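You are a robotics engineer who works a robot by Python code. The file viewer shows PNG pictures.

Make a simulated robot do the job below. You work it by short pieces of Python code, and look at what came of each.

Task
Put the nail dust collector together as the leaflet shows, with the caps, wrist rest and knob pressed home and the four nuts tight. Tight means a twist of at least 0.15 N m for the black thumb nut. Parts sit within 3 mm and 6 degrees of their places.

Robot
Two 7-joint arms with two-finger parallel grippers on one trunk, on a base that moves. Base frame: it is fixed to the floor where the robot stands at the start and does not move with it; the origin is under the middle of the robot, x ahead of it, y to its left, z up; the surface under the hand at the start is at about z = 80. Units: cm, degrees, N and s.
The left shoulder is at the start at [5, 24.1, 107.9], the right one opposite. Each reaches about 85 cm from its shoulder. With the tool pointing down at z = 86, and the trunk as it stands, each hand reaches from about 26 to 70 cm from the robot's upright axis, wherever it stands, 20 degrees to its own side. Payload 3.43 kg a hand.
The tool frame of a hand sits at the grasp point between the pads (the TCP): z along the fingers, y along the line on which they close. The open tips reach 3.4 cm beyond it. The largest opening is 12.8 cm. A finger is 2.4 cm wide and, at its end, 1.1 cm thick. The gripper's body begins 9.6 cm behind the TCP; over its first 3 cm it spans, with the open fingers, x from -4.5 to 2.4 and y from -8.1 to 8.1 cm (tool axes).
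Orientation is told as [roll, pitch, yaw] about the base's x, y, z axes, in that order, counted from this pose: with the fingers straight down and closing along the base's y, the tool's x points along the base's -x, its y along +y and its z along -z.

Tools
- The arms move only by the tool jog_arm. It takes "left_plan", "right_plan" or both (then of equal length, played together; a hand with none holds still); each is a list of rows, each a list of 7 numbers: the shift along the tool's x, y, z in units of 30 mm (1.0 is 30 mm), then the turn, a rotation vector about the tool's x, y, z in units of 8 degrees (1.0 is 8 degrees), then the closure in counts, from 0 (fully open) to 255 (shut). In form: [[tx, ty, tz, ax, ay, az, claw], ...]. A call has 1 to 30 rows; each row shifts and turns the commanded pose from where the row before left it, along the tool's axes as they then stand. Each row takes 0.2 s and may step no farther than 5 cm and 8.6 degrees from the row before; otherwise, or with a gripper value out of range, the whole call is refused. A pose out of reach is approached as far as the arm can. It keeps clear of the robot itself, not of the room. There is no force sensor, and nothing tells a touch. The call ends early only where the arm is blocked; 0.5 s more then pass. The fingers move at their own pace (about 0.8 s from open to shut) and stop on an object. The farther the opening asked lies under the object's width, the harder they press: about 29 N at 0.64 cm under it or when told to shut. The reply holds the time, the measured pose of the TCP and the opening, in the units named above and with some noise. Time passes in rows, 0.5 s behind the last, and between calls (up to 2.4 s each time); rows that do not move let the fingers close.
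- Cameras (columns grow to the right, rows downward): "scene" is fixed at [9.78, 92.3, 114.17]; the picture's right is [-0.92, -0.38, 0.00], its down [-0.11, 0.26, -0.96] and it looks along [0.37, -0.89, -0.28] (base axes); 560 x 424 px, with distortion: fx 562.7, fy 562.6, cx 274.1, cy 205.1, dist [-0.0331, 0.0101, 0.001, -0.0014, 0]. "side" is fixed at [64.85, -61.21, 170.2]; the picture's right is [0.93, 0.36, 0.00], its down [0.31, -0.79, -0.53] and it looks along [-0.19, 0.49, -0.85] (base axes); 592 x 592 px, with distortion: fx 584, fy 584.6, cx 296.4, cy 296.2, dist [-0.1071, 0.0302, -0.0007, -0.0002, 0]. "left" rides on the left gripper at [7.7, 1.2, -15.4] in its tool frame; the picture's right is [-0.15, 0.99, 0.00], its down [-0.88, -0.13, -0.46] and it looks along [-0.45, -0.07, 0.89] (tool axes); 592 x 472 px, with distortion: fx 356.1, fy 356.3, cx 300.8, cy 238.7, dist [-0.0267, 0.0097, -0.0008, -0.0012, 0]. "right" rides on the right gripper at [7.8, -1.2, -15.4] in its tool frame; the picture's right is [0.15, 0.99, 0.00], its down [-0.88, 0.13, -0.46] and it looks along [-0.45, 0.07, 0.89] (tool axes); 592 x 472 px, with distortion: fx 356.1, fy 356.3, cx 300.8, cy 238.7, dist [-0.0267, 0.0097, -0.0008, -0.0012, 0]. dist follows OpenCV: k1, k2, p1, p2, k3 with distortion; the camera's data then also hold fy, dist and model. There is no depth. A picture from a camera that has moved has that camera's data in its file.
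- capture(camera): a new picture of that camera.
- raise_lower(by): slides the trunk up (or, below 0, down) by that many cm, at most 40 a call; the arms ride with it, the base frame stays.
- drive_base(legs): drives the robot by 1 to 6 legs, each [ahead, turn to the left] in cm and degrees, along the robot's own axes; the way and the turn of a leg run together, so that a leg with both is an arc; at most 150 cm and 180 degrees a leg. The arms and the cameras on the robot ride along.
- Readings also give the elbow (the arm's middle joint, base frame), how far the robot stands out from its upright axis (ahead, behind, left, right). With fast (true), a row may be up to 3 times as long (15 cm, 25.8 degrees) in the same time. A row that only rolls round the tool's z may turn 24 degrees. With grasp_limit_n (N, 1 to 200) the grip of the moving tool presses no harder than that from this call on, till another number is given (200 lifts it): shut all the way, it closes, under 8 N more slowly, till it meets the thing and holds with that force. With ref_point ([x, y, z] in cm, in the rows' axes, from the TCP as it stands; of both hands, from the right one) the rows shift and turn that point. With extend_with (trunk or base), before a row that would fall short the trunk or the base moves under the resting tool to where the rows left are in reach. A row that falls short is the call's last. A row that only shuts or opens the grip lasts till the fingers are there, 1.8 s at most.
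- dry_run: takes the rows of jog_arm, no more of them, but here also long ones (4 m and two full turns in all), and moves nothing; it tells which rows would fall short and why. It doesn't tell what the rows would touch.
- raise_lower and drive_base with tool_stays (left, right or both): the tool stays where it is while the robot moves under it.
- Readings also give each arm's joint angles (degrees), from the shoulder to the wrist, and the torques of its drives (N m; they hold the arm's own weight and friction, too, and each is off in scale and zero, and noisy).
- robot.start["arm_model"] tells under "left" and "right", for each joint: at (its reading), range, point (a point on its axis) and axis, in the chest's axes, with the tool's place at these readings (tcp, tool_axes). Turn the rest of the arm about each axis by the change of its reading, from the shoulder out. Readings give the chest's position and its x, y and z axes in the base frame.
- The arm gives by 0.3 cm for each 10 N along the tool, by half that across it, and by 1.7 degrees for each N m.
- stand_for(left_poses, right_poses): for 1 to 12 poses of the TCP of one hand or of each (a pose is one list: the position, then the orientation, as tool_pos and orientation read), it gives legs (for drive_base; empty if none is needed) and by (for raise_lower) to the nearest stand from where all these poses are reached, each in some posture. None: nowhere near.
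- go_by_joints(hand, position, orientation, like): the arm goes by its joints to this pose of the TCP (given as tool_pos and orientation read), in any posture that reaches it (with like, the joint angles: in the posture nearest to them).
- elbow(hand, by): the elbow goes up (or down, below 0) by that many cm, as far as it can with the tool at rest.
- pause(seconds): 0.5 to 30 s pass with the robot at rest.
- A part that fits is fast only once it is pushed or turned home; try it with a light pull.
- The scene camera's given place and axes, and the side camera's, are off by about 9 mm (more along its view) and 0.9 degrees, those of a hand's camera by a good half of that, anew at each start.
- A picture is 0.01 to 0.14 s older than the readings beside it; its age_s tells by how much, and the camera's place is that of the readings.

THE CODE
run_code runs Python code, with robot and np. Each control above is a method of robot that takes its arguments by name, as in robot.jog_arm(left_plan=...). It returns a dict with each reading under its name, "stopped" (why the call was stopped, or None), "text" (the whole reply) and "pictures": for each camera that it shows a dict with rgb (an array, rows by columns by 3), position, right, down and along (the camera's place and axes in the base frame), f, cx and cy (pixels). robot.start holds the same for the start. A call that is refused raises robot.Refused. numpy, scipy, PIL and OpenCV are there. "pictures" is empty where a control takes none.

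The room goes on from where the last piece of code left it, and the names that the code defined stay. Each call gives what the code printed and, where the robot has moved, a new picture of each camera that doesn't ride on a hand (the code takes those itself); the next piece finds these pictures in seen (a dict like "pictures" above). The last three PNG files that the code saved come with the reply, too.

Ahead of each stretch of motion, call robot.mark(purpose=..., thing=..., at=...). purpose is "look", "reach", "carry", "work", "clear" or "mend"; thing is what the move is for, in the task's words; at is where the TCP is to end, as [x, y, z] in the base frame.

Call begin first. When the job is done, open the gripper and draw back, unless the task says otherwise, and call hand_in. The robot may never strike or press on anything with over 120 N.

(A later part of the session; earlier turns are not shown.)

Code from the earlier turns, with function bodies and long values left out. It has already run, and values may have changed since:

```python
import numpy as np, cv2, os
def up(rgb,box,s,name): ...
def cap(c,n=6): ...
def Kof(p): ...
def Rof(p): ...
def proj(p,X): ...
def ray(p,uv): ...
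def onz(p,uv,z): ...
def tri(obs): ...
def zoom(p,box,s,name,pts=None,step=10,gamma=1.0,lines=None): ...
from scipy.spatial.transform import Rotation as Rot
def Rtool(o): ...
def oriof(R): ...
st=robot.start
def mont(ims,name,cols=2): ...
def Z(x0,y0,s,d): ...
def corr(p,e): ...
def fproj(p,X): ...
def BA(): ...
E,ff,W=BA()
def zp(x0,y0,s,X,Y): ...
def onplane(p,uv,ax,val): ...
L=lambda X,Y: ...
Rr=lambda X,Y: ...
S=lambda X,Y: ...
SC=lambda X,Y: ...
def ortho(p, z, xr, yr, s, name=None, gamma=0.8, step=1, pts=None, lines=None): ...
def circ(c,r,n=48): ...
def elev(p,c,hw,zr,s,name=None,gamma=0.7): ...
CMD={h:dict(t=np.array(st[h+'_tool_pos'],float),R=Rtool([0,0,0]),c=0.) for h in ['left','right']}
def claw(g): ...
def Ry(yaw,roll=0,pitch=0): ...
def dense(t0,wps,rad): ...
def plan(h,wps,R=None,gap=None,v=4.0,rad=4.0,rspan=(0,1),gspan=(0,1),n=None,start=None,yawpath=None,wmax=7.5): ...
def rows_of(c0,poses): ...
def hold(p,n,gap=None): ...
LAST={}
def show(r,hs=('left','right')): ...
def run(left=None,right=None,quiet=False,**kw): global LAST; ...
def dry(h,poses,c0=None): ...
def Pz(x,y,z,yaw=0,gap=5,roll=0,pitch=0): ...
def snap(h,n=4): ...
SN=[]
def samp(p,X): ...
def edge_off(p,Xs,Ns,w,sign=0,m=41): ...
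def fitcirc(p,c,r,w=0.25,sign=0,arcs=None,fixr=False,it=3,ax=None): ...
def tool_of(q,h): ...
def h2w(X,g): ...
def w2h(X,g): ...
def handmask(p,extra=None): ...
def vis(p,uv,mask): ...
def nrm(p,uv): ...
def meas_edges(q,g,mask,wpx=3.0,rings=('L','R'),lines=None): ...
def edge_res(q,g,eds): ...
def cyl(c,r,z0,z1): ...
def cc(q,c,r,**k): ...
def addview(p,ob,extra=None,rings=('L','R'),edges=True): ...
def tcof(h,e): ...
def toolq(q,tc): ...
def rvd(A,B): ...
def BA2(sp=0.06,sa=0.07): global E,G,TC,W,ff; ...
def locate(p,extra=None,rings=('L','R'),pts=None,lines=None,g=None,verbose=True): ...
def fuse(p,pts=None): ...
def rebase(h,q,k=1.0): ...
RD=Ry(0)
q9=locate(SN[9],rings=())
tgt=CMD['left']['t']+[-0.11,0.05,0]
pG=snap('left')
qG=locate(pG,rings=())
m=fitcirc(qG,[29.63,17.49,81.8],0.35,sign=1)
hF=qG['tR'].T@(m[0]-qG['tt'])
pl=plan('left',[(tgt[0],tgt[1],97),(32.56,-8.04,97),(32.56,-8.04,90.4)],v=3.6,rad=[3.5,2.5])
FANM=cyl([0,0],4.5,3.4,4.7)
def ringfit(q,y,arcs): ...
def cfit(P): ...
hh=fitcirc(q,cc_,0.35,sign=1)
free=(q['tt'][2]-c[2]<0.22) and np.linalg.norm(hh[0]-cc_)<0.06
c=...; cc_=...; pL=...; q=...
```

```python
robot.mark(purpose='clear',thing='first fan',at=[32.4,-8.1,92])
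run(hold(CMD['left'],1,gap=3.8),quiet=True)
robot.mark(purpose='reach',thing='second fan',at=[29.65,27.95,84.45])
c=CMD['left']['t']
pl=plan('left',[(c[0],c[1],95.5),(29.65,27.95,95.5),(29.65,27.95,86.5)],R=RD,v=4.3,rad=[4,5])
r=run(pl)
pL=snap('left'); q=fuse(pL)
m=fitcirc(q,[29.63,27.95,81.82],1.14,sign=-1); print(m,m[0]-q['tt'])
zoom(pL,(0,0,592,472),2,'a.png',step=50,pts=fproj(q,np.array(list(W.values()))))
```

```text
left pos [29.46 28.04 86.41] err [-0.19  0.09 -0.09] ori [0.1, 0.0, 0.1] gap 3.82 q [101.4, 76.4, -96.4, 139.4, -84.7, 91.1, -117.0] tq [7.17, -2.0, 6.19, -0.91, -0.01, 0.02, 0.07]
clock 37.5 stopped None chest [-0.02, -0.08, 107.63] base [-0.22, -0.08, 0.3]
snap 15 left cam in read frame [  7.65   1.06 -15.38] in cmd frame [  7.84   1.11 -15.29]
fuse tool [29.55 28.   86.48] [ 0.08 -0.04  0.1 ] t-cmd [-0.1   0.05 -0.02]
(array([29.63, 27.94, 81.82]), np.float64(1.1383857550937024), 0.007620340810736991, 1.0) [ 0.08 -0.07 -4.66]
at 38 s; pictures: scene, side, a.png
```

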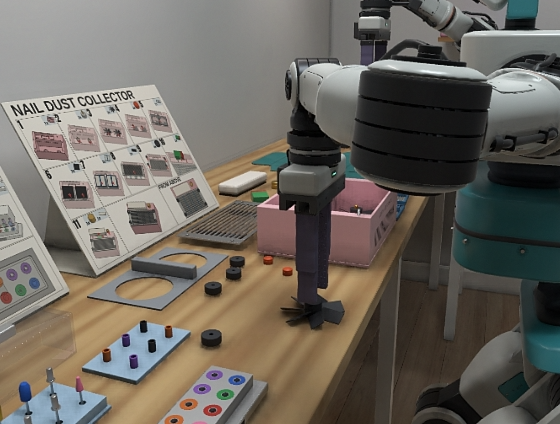

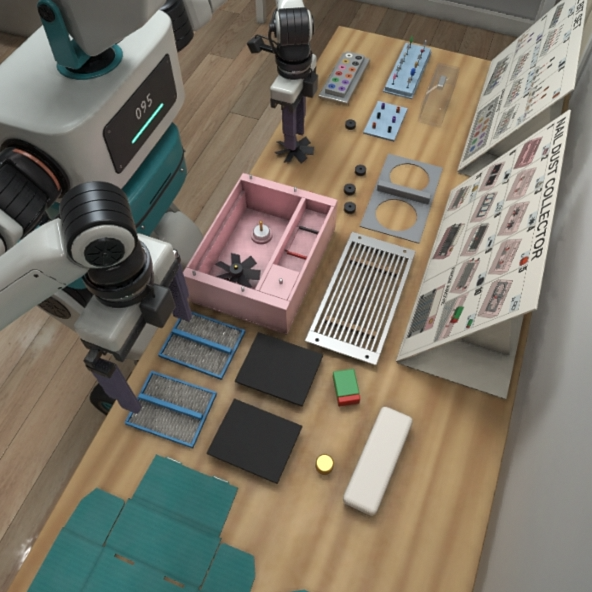

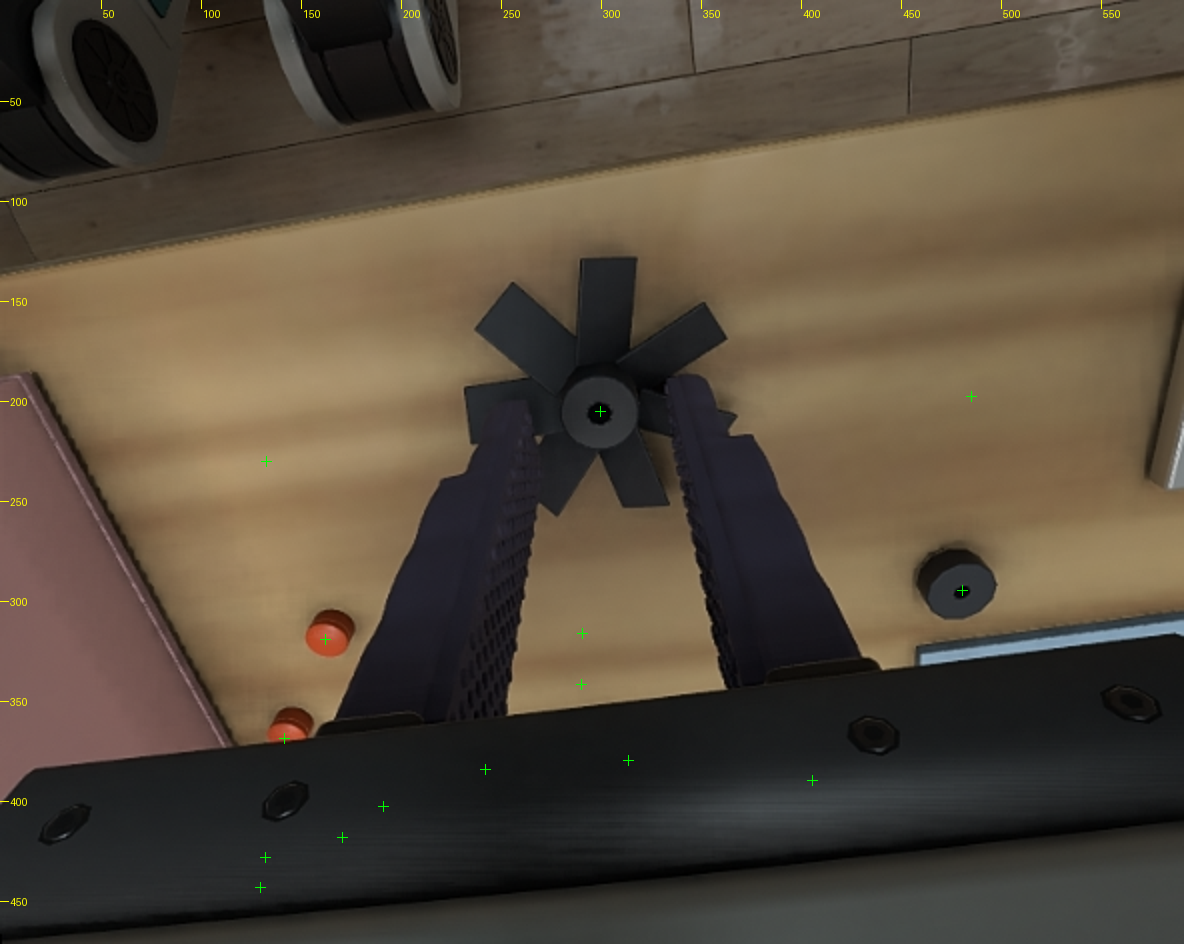

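```python
tgt=CMD['left']['t']+[0.08,-0.07,0]; tgt[2]=84.48
pl=plan('left',[tgt],v=1.2); pl+=hold(pl[-1],1,gap=0)
r=run(pl)
pG=snap('left'); qG=fuse(pG)
m=fitcirc(qG,[29.63,27.95,81.83],0.35,sign=1); hF=qG['tR'].T@(m[0]-qG['tt']); print('hole in tool',hF,m)
robot.mark(purpose='carry',thing='second fan',at=[32.65,2.97,87.1])
e=np.array([32.65,2.965,0])-RD@hF
pl=plan('left',[(tgt[0],tgt[1],97),(e[0],e[1]-0.08,97),(e[0],e[1]-0.08,90.05)],v=3.6,rad=[3.5,2.5])
r=run(pl)
pL=snap('left'); q=locate(pL,extra=FANM,rings=())
c=q['tt']+q['tR']@hF
print('hole',fitcirc(q,c,0.35,sign=1),'hub',fitcirc(q,c,1.14,sign=-1),c)
print('fan R hub',fitcirc(q,[32.56,-8.06,84.35],1.14,sign=-1))
zoom(pL,(0,0,592,472),2,'a.png',step=50,lines=[fproj(q,circ([32.65,2.965,82.3],1.47)),fproj(q,circ([32.6,3.01,81.25],2.06))])
zoom(pL,(250,140,350,240),9,'b.png',gamma=0.6,lines=[fproj(q,circ([32.65,2.965,82.3],1.47)),fproj(q,circ([32.6,3.01,81.25],2.06))])
```

```text
left pos [29.5  27.9  84.55] err [-0.23  0.02  0.07] ori [0.2, 0.0, 0.1] gap 2.29 q [98.5, 76.0, -98.0, 139.5, -88.6, 88.7, -116.5] tq [7.15, -1.51, 5.4, 0.25, 0.07, -0.12, 0.0]
clock 39.1 stopped None chest [-0.04, -0.09, 107.63] base [-0.22, -0.08, 0.3]
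snap 16 left cam in read frame [  7.56   1.08 -15.32] in cmd frame [  7.79   1.03 -15.39]
fuse tool [29.65 27.88 84.58] [ 0.21 -0.04  0.16] t-cmd [-0.08  0.    0.1 ]
hole in tool [ 0.   -0.    2.75] (array([29.65, 27.89, 81.83]), np.float64(0.3603688500193853), 0.009828325002981496, 1.0)
left pos [32.55  2.82 89.99] err [-0.1  -0.07 -0.06] ori [0.1, 0.0, 0.1] gap 2.29 q [107.2, 19.7, -94.8, 116.9, -75.0, 83.9, -84.2] tq [12.34, 1.27, 7.2, -1.39, 0.01, 0.04, -0.01]
clock 42.8 stopped None chest [-0.12, -0.03, 107.71] base [-0.22, -0.08, 0.3]
snap 17 left cam in read frame [  7.79   1.21 -15.42] in cmd frame [  7.89   1.11 -15.36]
locate n 224 med 0.17 D [-0.05 -0.02  0.03 -0.13  0.06  0.02] tool [32.55  2.89 90.11] [ 0.16 -0.04  0.13] t-cmd [-0.1   0.    0.06]
hole (array([32.56,  2.9 , 87.36]), np.float64(0.3590700618002207), 0.009299646037562824, 1.0) hub (array([32.54,  2.89, 87.36]), np.float64(1.1252036951688376), 0.008751810458998276, 0.9305555555555556) [32.55  2.9  87.36]
fan R hub (array([32.56, -8.12, 84.35]), np.float64(1.1469831454200283), 0.01290554525162382, 0.9583333333333334)
at 43 s; pictures: scene, side, a.png, b.png
```

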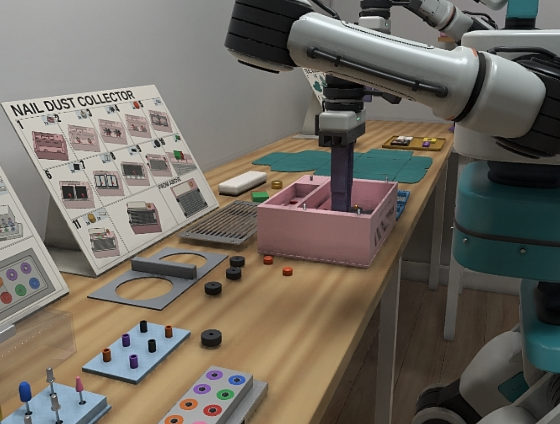

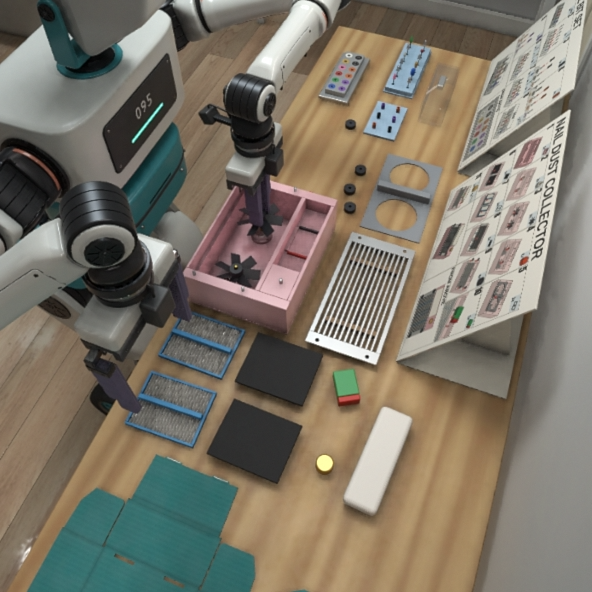

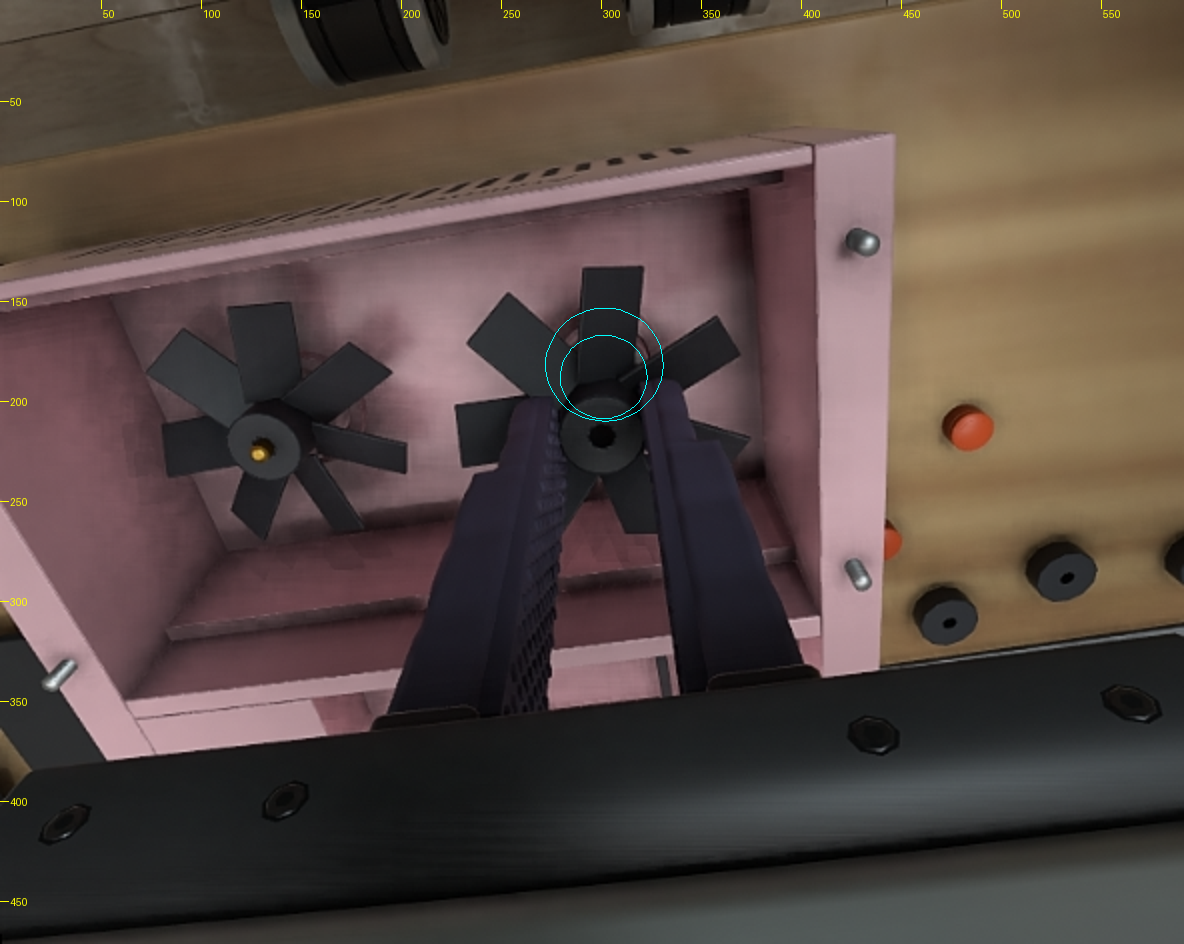

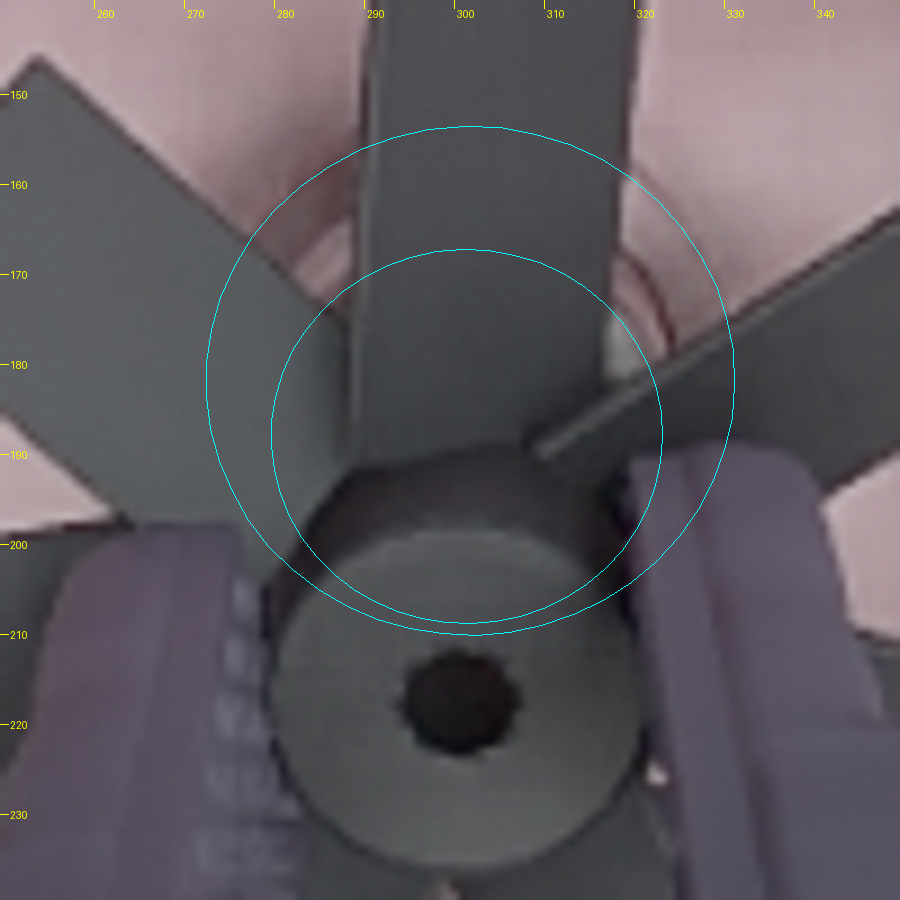

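```python
c=CMD['left']['t']+[0.09,0.07,0]
pl=plan('left',[c+[0,0,-0.15]],n=2); pl+=plan('left',[c+[0,0,-1.0]],n=3,start=pl[-1])
r=run(pl); c=CMD['left']['t']
pL=snap('left'); q=locate(pL,extra=FANM,rings=())
cc_=q['tt']+q['tR']@hF
hh=fitcirc(q,cc_,0.35,sign=1);print('hole',hh,cc_)
zoom(pL,(220,120,380,280),6,'a.png',gamma=0.6)
free=(q['tt'][2]-c[2]<0.2) and np.linalg.norm(hh[0]-cc_)<0.06
print('free',free)
if free:
    c=c+[0,0,-2.05]
    r=run(plan('left',[c],n=5))
    pL=snap('left'); q=locate(pL,extra=FANM,rings=())
    cc_=q['tt']+q['tR']@hF
    print('hub',fitcirc(q,cc_,1.14,sign=-1),cc_)
    zoom(pL,(220,120,380,280),6,'b.png',gamma=0.6)
```

```text
left pos [32.74  2.81 89.04] err [-0.   -0.15 -0.01] ori [0.1, 0.0, 0.1] gap 2.29 q [106.1, 19.8, -95.8, 117.1, -76.5, 83.1, -84.2] tq [12.29, 0.89, 7.13, -0.9, -0.08, -0.05, 0.03]
clock 44.1 stopped None chest [-0.13, -0.03, 107.71] base [-0.22, -0.08, 0.3]
snap 18 left cam in read frame [  7.85   1.32 -15.3 ] in cmd frame [  7.85   1.14 -15.29]
locate n 199 med 0.16 D [-0.05  0.02  0.02 -0.14  0.06  0.  ] tool [32.72  2.97 89.07] [ 0.12 -0.07  0.14] t-cmd [-0.02  0.01  0.02]
hole (array([32.73,  2.97, 86.32]), np.float64(0.35734313677168317), 0.008949847530392045, 1.0) [32.72  2.97 86.32]
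free True
left pos [32.79  2.98 87.13] err [0.05 0.02 0.13] ori [0.1, 0.0, 0.1] gap 2.29 q [104.2, 19.7, -97.6, 117.7, -79.4, 81.6, -83.6] tq [11.27, 0.56, 6.08, -0.28, -0.11, -0.07, 0.08]
clock 45.3 stopped None chest [-0.13, -0.03, 107.71] base [-0.22, -0.08, 0.3]
snap 19 left cam in read frame [  7.85   1.07 -15.28] in cmd frame [  7.8    1.06 -15.41]
locate n 144 med 0.16 D [ 0.06 -0.03 -0.07 -0.06  0.01  0.  ] tool [32.7   3.02 87.19] [ 0.19 -0.05  0.11] t-cmd [-0.05  0.06  0.19]
hub (array([32.68,  3.03, 84.44]), np.float64(1.1208140808244615), 0.009552712069814543, 0.8888888888888888) [32.7   3.03 84.44]
at 45 s; pictures: scene, side, a.png, b.png
```

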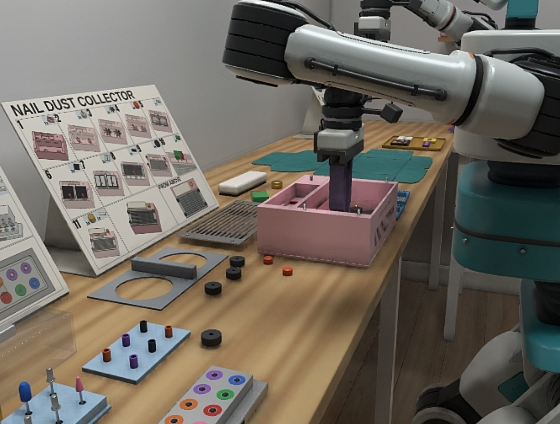

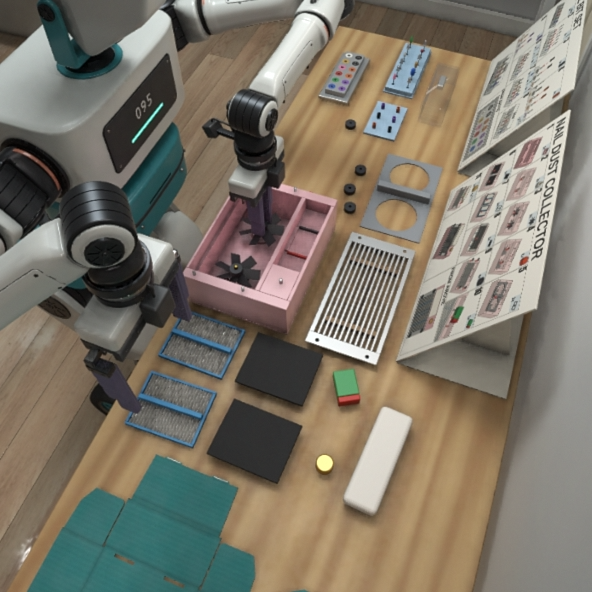

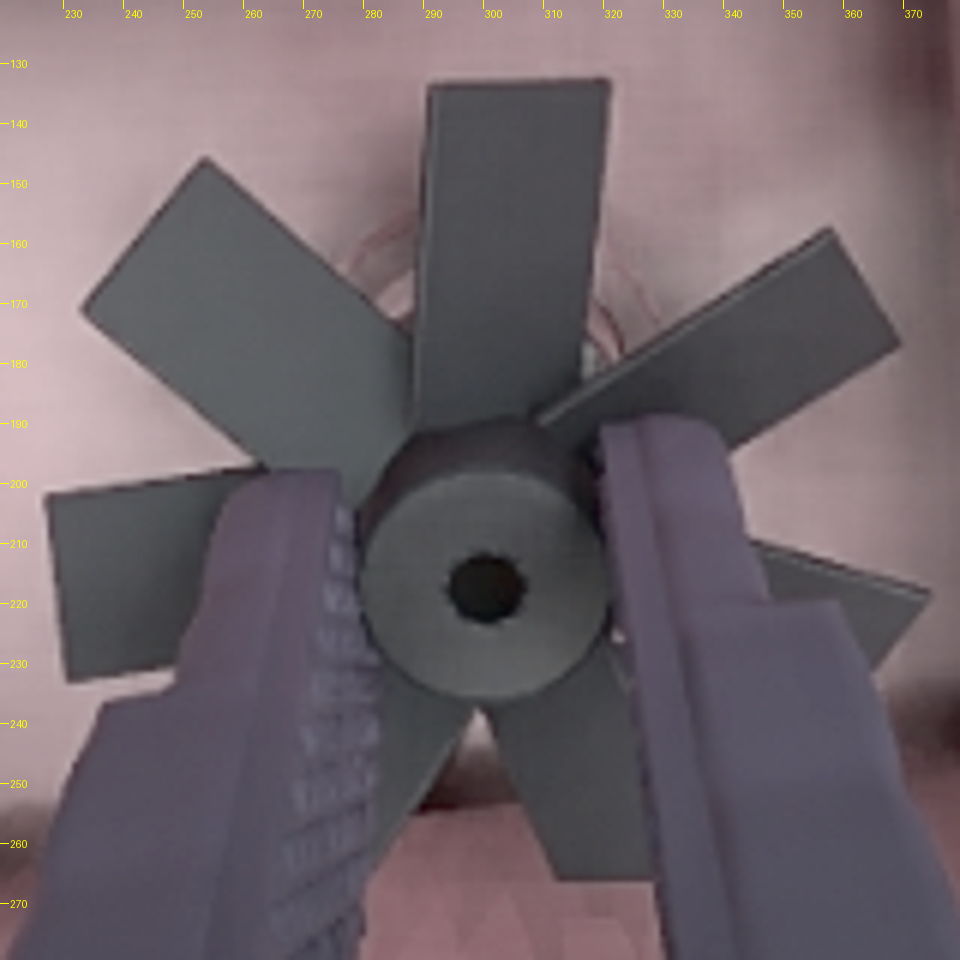

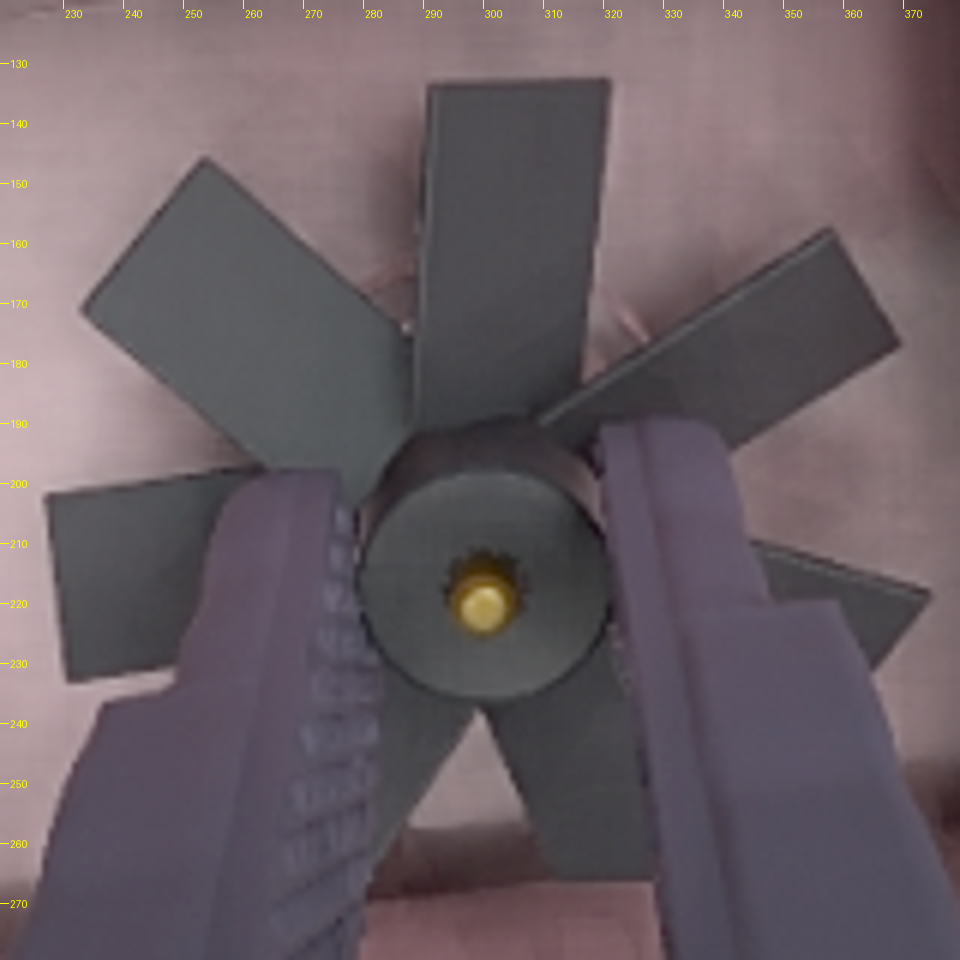

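```python
robot.mark(purpose='clear',thing='second fan',at=[32.7,3.0,92])
run(hold(CMD['left'],1,gap=3.4),quiet=True)
robot.mark(purpose='reach',thing='first cap',at=[37.45,16.38,83.55])
c=CMD['left']['t']
pl=plan('left',[(c[0],c[1],95),(37.5,16.36,95),(37.5,16.36,85.6)],R=RD,v=4,rad=[3.5,4],gap=3.0)
r=run(pl)
pL=snap('left'); q=locate(pL,rings=())
zoom(pL,(0,0,592,472),2,'a.png',step=50,pts=fproj(q,np.array(list(W.values()))))
mont([zoom(pL,(270,180,330,240),9,None),zoom(SN[15],(135,285,195,345),9,None),zoom(SN[17],(455,185,515,245),9,None),zoom(SN[2],(108,195,168,255),9,None)],'b.png')
```

```text
left pos [37.44 16.38 85.46] err [-0.06  0.02 -0.14] ori [0.2, 0.0, 0.1] gap 3.11 q [99.5, 45.2, -98.5, 121.3, -85.2, 85.3, -104.5] tq [12.1, -0.01, 7.04, -0.07, 0.01, -0.04, 0.04]
clock 48.6 stopped None chest [0.08, -0.13, 107.8] base [-0.22, -0.08, 0.3]
snap 20 left cam in read frame [  7.74   1.22 -15.32] in cmd frame [  7.8    1.17 -15.18]
locate n 86 med 0.19 D [-0.13 -0.03  0.04 -0.07 -0.01  0.04] tool [37.47 16.36 85.46] [ 0.21 -0.01  0.11] t-cmd [-0.03 -0.   -0.14]
at 49 s; pictures: scene, side, a.png, b.png
```

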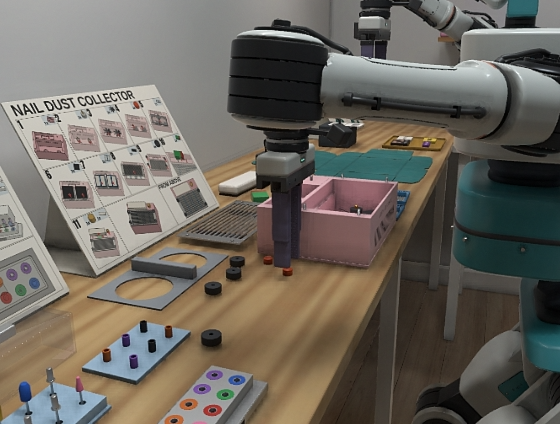

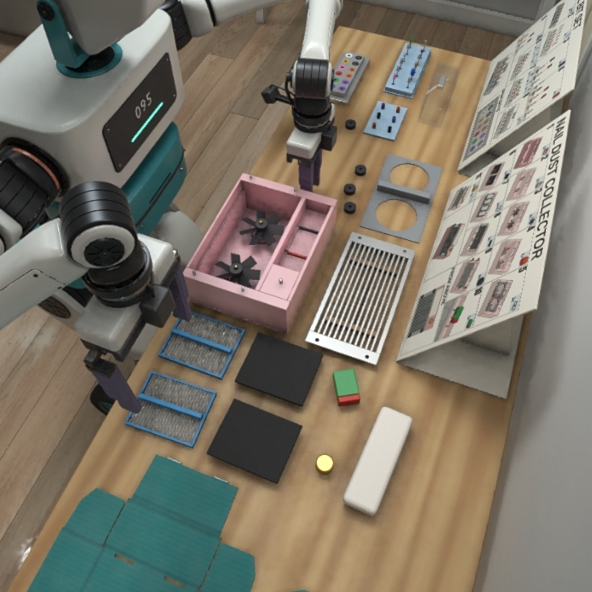

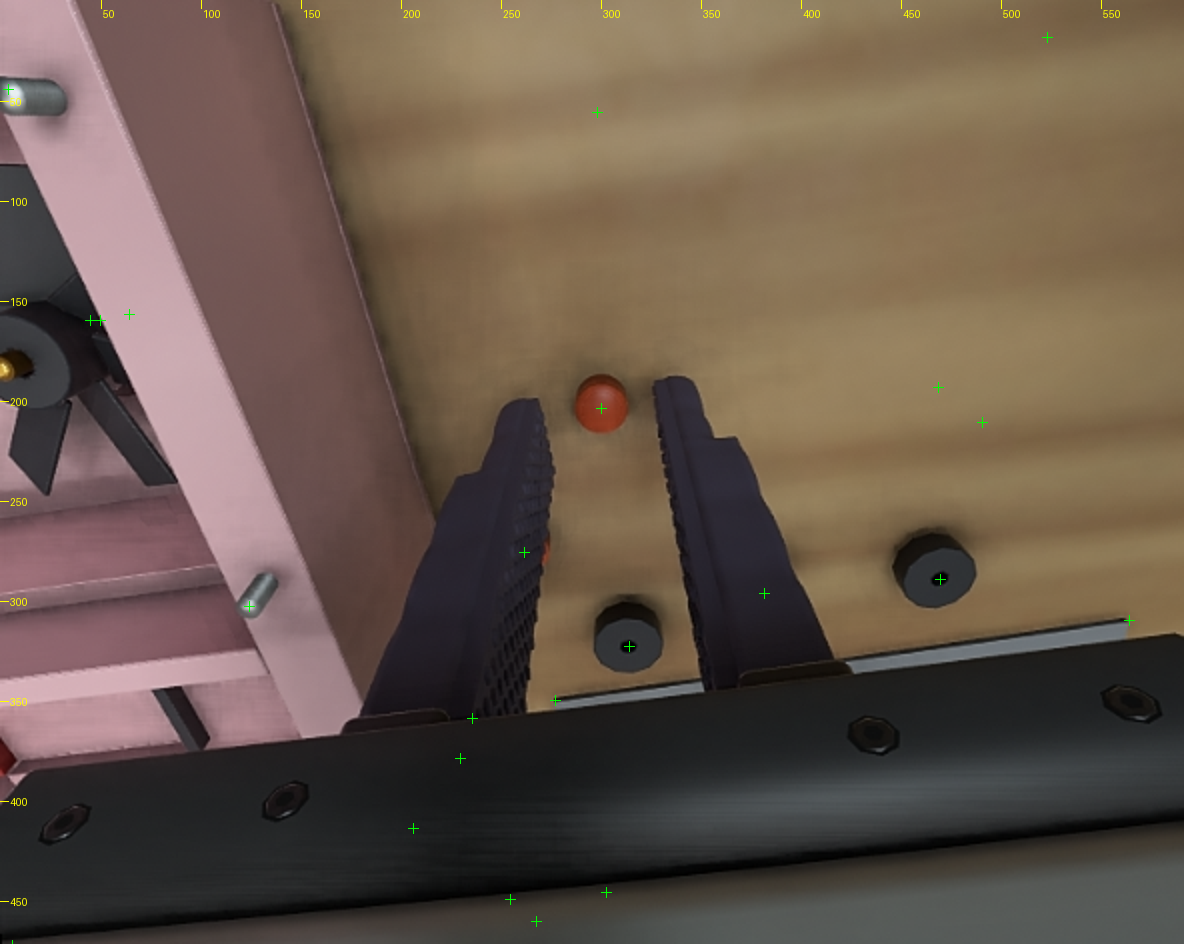

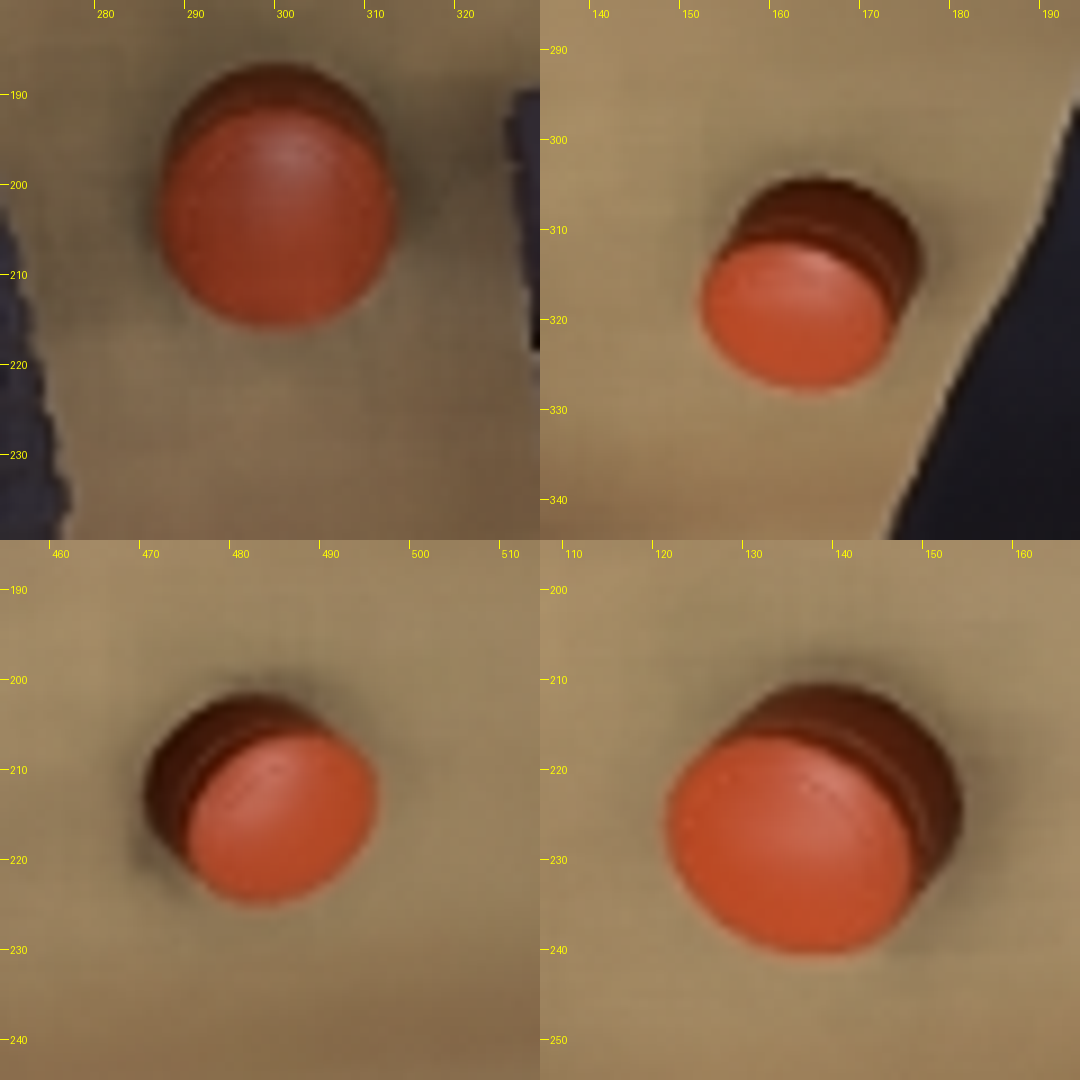

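```python
def redimg(q):
    a=q['rgb'].astype(float); v=(a[...,0]-a[...,1]+2)/(a[...,0]+a[...,1]+8)*400
    p=dict(q); p['rgb']=np.repeat(np.clip(v,0,255)[...,None],3,2); return p
def viewaz(q,c): return np.degrees(np.arctan2(c[1]-q['position'][1],c[0]-q['position'][0]))
q20=q; q17=locate(SN[17],extra=FANM,rings=()); q15=fuse(SN[15])
for qq in(q20,q17,q15):
    a=viewaz(qq,[37.45,16.38]); rq=redimg(qq)
    print('bottom',fitcirc(rq,[37.45,16.38,79.87],0.8,sign=-1,arcs=[(a+105,a+255)],w=0.2))
    for z in(80.6,80.7): print('top',fitcirc(qq,[37.45,16.38,z],0.8,sign=0,arcs=[(a-80,a+80)],w=0.2))
```

```text
locate n 224 med 0.17 D [-0.05 -0.02  0.03 -0.13  0.06  0.02] tool [32.55  2.89 90.11] [ 0.16 -0.04  0.13] t-cmd [-0.1   0.    0.06]
fuse tool [29.55 28.   86.48] [ 0.08 -0.04  0.1 ] t-cmd [-0.1   0.05 -0.02]
bottom (array([37.42, 16.37, 79.87]), np.float64(0.7570043358327782), 0.003674864600219256, 1.0)
top (array([37.47, 16.36, 80.6 ]), np.float64(0.8126978533783559), 0.004937563474399399, 1.0)
top (array([37.43, 16.36, 80.7 ]), np.float64(0.808632671814615), 0.004934560027127761, 1.0)
bottom (array([37.42, 16.36, 79.87]), np.float64(0.7443425064598088), 0.006597147145498942, 1.0)
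top (array([37.49, 16.43, 80.6 ]), np.float64(0.8126521197449581), 0.004226649135821861, 1.0)
top (array([37.44, 16.38, 80.7 ]), np.float64(0.8093541106880608), 0.004217862806380852, 1.0)
bottom (array([37.47, 16.39, 79.87]), np.float64(0.7514512451990065), 0.004630960992036151, 1.0)
top (array([37.59, 16.29, 80.6 ]), np.float64(0.7875506354841109), 0.00568783198462376, 1.0)
top (array([37.51, 16.35, 80.7 ]), np.float64(0.7836747739982026), 0.005650896660506247, 1.0)
at 49 s; pictures: none, as the robot has not moved
```

```python
tgt=CMD['left']['t']+[-0.05,0.0,0]; tgt[2]=83.5
pl=plan('left',[tgt],v=1.2); pl+=hold(pl[-1],1,gap=0)
r=run(pl)
pG=snap('left'); qG=locate(pG,rings=())
def capfit(q,c):
    a=viewaz(q,c)
    t=fitcirc(q,c,0.805,sign=0,arcs=[(a-60,a+60)],w=0.2,fixr=True)
    b=fitcirc(redimg(q),np.array(c)-[0,0,0.85],0.755,sign=-1,arcs=[(a+120,a+240)],w=0.2,fixr=True)
    print('cap top',t,'\n    bottom',b); return t[0],b[0]
t_,b_=capfit(qG,[37.42,16.36,80.72]); hC=qG['tR'].T@(t_-qG['tt']); print(hC)
robot.mark(purpose='carry',thing='first cap',at=[32.56,-8.07,88.1])
e=np.array([32.56,-8.07,0])-RD@hC
pl=plan('left',[(tgt[0],tgt[1],95.5),(e[0],e[1]-0.08,95.5),(e[0],e[1]-0.08,89.3)],v=3.8,rad=[4,3])
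r=run(pl)
CAPM=cyl([0,0],0.9,2.6,3.8)
pL=snap('left'); q=locate(pL,extra=CAPM,rings=())
c=q['tt']+q['tR']@hC; capfit(q,c)
print('hub',fitcirc(q,[32.56,-8.07,84.4],1.14,sign=0,arcs=[(125,235)],fixr=True,w=0.15))
print('hub L',fitcirc(q,[32.68,3.0,84.4],1.14,sign=0,w=0.15))
zoom(pL,(0,0,592,472),2,'a.png',step=50)
zoom(pL,(260,160,340,240),12,'b.png',gamma=0.6,lines=[fproj(q,circ([32.56,-8.07,84.4],1.14))])
```

```text
left pos [37.47 16.37 83.39] err [ 0.02  0.01 -0.11] ori [0.1, 0.0, 0.1] gap 1.48 q [98.4, 44.9, -101.1, 121.3, -87.7, 82.7, -104.2] tq [12.56, -0.37, 7.05, -0.73, 0.1, 0.1, 0.03]
clock 50.2 stopped None chest [0.02, -0.05, 107.85] base [-0.22, -0.08, 0.3]
snap 21 left cam in read frame [  7.79   1.21 -15.38] in cmd frame [  7.77   1.18 -15.27]
locate n 56 med 0.31 D [-0.18 -0.    0.09 -0.11  0.03  0.03] tool [37.5  16.31 83.42] [ 0.18 -0.04  0.18] t-cmd [ 0.05 -0.05 -0.08]
cap top (array([37.47, 16.3 , 80.72]), np.float64(0.805), 0.005172219804627001, 0.9666666666666667) 
    bottom (array([37.47, 16.31, 79.87]), np.float64(0.755), 0.004002816347960466, 0.9333333333333333)
[ 0.03 -0.01  2.7 ]
left pos [32.59 -8.   89.25] err [-0.    0.14 -0.05] ori [0.2, 0.0, 0.1] gap 1.48 q [106.7, -0.9, -95.7, 99.0, -74.3, 81.9, -82.0] tq [12.9, 2.35, 7.18, -0.73, -0.02, 0.0, 0.08]
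clock 53.5 stopped None chest [0.02, -0.05, 107.86] base [-0.22, -0.08, 0.3]
snap 22 left cam in read frame [  7.81   1.07 -15.19] in cmd frame [  7.81   1.14 -15.14]
locate n 201 med 0.21 D [ 0.07 -0.03 -0.07 -0.09 -0.01 -0.02] tool [32.54 -7.97 89.22] [ 0.23 -0.04  0.09] t-cmd [-0.05  0.17 -0.08]
cap top (array([32.54, -7.92, 86.52]), np.float64(0.805), 0.017150647409293326, 0.8) 
    bottom (array([32.39, -7.9 , 85.67]), np.float64(0.755), 0.01778582019815131, 0.8666666666666667)
hub (array([32.54, -8.08, 84.4 ]), np.float64(1.14), 0.007507191202588791, 0.9642857142857143)
hub L (array([32.66,  3.08, 84.4 ]), np.float64(1.1470018944142635), 0.00629647140351278, 0.9583333333333334)
at 54 s; pictures: scene, side, a.png, b.png
```

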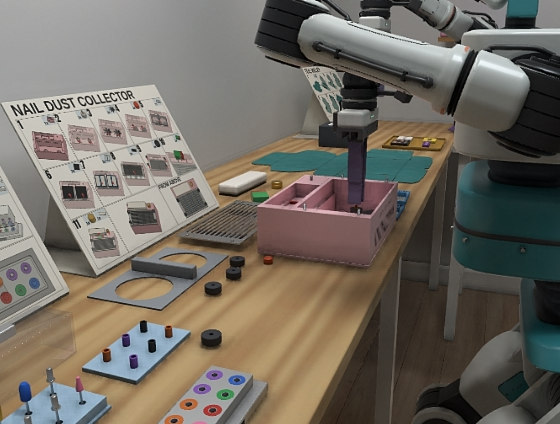

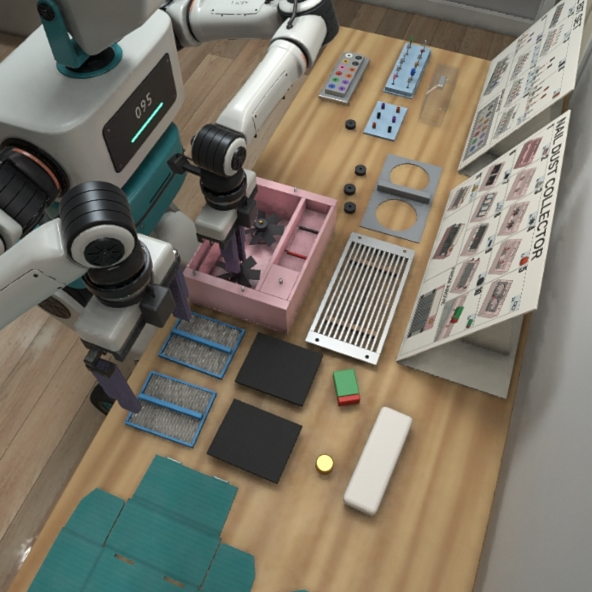

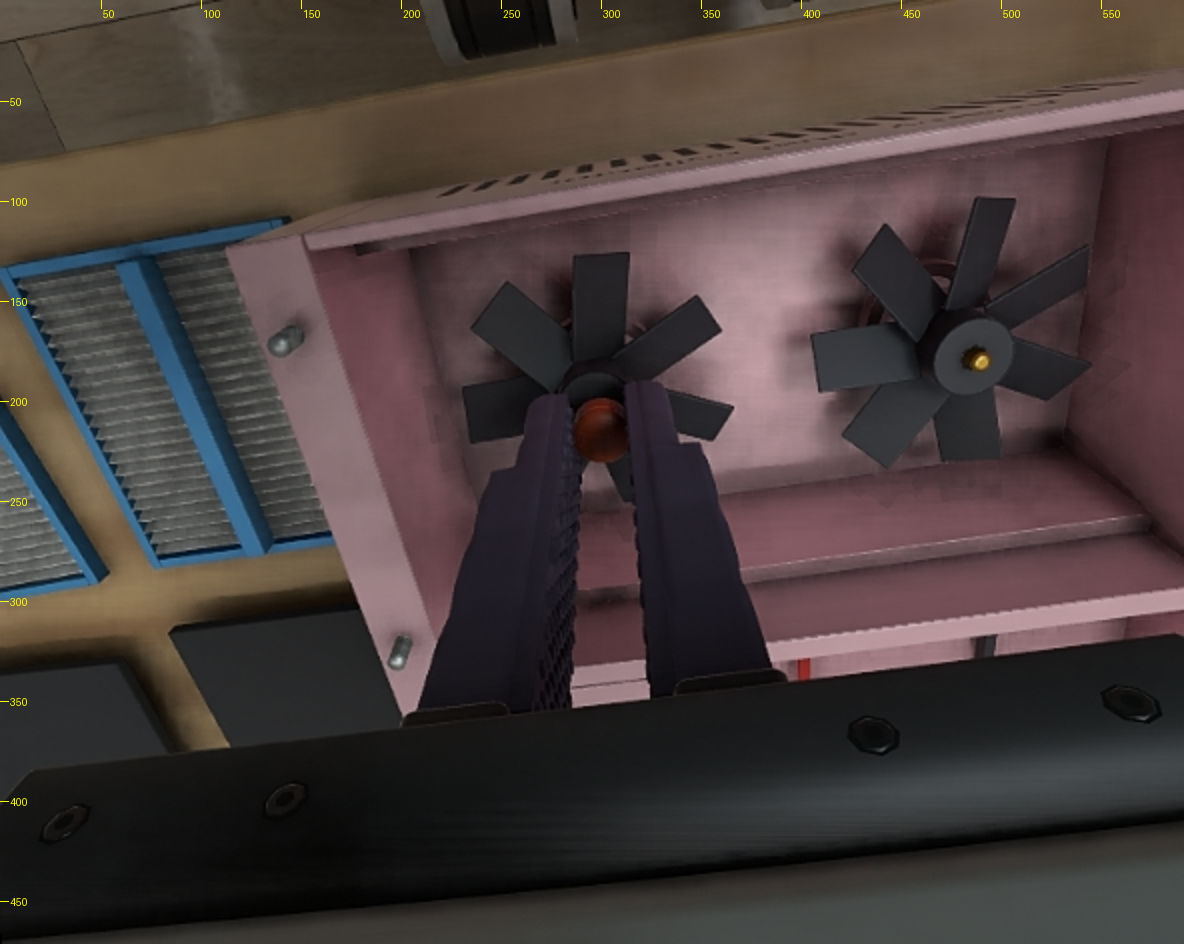

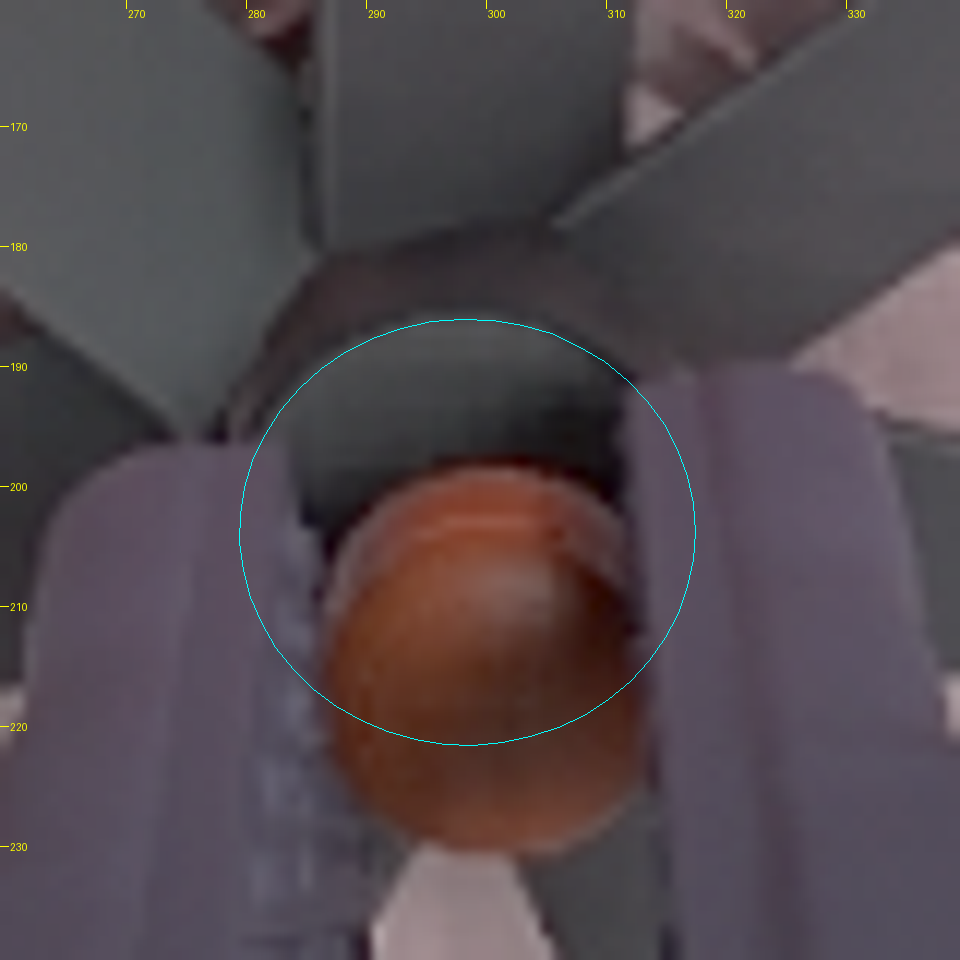

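```python
q14=locate(SN[14],extra=FANM,rings=(),verbose=False); q19=locate(SN[19],extra=FANM,rings=(),verbose=False); q22=q
def goldtip(q,c,rad=7):
    u=fproj(q,np.array(c))[0]; a=q['rgb'].astype(float); x0,y0=int(u[0])-rad,int(u[1])-rad
    b=a[y0:y0+2*rad+1,x0:x0+2*rad+1]; v=b[...,1]; w=np.clip(v-0.65*v.max(),0,None); w=np.minimum(w,0.15*v.max())
    yy,xx=np.mgrid[:2*rad+1,:2*rad+1]; return (x0+(w*xx).sum()/w.sum(),y0+(w*yy).sum()/w.sum())
print('R tip',tri([(qq,goldtip(qq,[32.56,-8.05,84.95])) for qq in(q14,q17)]))
print('L tip',tri([(qq,goldtip(qq,[32.68,3.0,84.95])) for qq in(q19,q22)]))
mont([zoom(pG,(275,185,325,240),9,None,gamma=0.6),zoom(pL,(275,185,325,240),9,None,gamma=0.6)],'a.png')
```

```text
R tip (array([32.55, -8.04, 84.94]), [array([ 0. , -0.1]), array([0., 0.])])
L tip (array([32.58,  3.02, 84.96]), [array([-0.,  0.]), array([-0.,  0.])])
at 54 s; pictures: a.png
```

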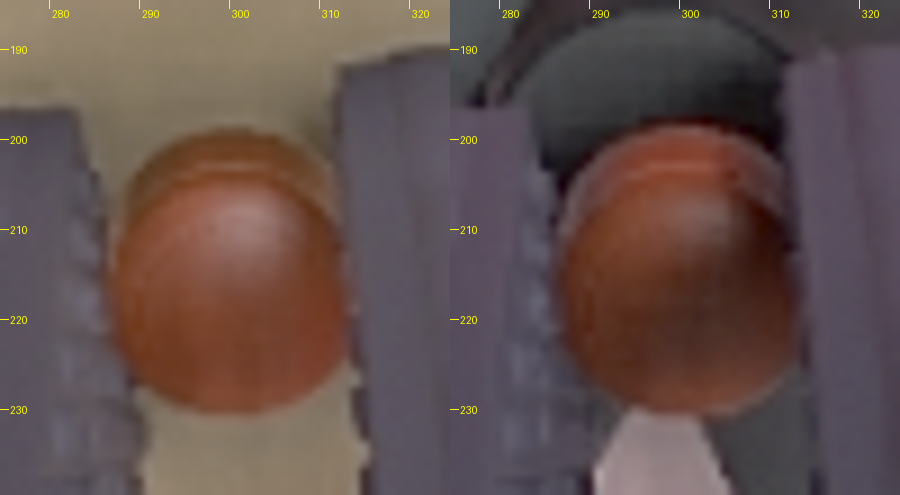

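```python
AM=st['arm_model']
def fk(h,qd,chest):
    m=AM[h]; T=np.eye(4); axs=[];pts=[]
    for a,pt,q0_,q1 in zip(m['axis'],m['point'],m['at'],qd):
        a=np.array(a,float);a/=np.linalg.norm(a);pt=np.array(pt,float)
        axs.append(T[:3,:3]@a);pts.append(T[:3,:3]@pt+T[:3,3])
        Rj=Rot.from_rotvec(a*np.radians(q1-q0_)).as_matrix(); Tj=np.eye(4);Tj[:3,:3]=Rj;Tj[:3,3]=pt-Rj@pt; T=T@Tj
    tcp=T[:3,:3]@np.array(m['tcp'])+T[:3,3]
    J=np.array([np.r_[np.cross(a,(tcp-p)/100),a] for a,p in zip(axs,pts)]).T
    return tcp+chest,J
def force(h,r0,r1):
    """force of the surroundings on the tool, from the change of the drive torques"""
    _,J=fk(h,r1[h+'_joint angles'],np.array(r1['chest position']))
    d=np.array(r1[h+'_joint torques'])-np.array(r0[h+'_joint torques'])
    w=1/np.array([.5,.5,.35,.35,.1,.1,.06])
    return -np.linalg.lstsq(J[:3].T*w[:,None],d*w,rcond=None)[0]
r0=LAST
c=CMD['left']['t']+[0.035,-0.07,0]
pl=plan('left',[c+[0,0,-0.4]],n=2); pl+=plan('left',[c+[0,0,-1.3]],n=4,start=pl[-1])
r=run(pl); print('F',force('left',r0,r))
pL=snap('left'); q=locate(pL,extra=CAPM,rings=())
c=q['tt']+q['tR']@hC; print(c)
print('hub',fitcirc(q,[32.56,-8.07,84.4],1.14,sign=0,arcs=[(135,225)],fixr=True,w=0.15))
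zoom(pL,(260,160,340,240),12,'b.png',gamma=0.6)
```

```text
left pos [32.59 -8.13 88.03] err [-0.04  0.08  0.03] ori [0.2, 0.1, 0.1] gap 1.48 q [105.6, -1.3, -96.8, 98.9, -75.4, 81.0, -81.9] tq [11.98, 1.01, 7.15, -2.15, -0.4, -0.2, -0.06]
clock 55.2 stopped None chest [0.0, -0.04, 107.86] base [-0.22, -0.08, 0.3]
F [-1.5   1.5   1.81]
snap 23 left cam in read frame [  7.77   1.17 -15.34] in cmd frame [  7.79   1.18 -15.39]
locate n 140 med 0.2 D [ 0.01 -0.08  0.01 -0.16  0.    0.02] tool [32.56 -8.06 88.07] [0.21 0.04 0.07] t-cmd [-0.07  0.14  0.07]
[32.52 -8.07 85.36]
hub (array([32.57, -8.1 , 84.4 ]), np.float64(1.14), 0.010731973138815666, 0.9130434782608695)
at 55 s; pictures: scene, side, b.png
```

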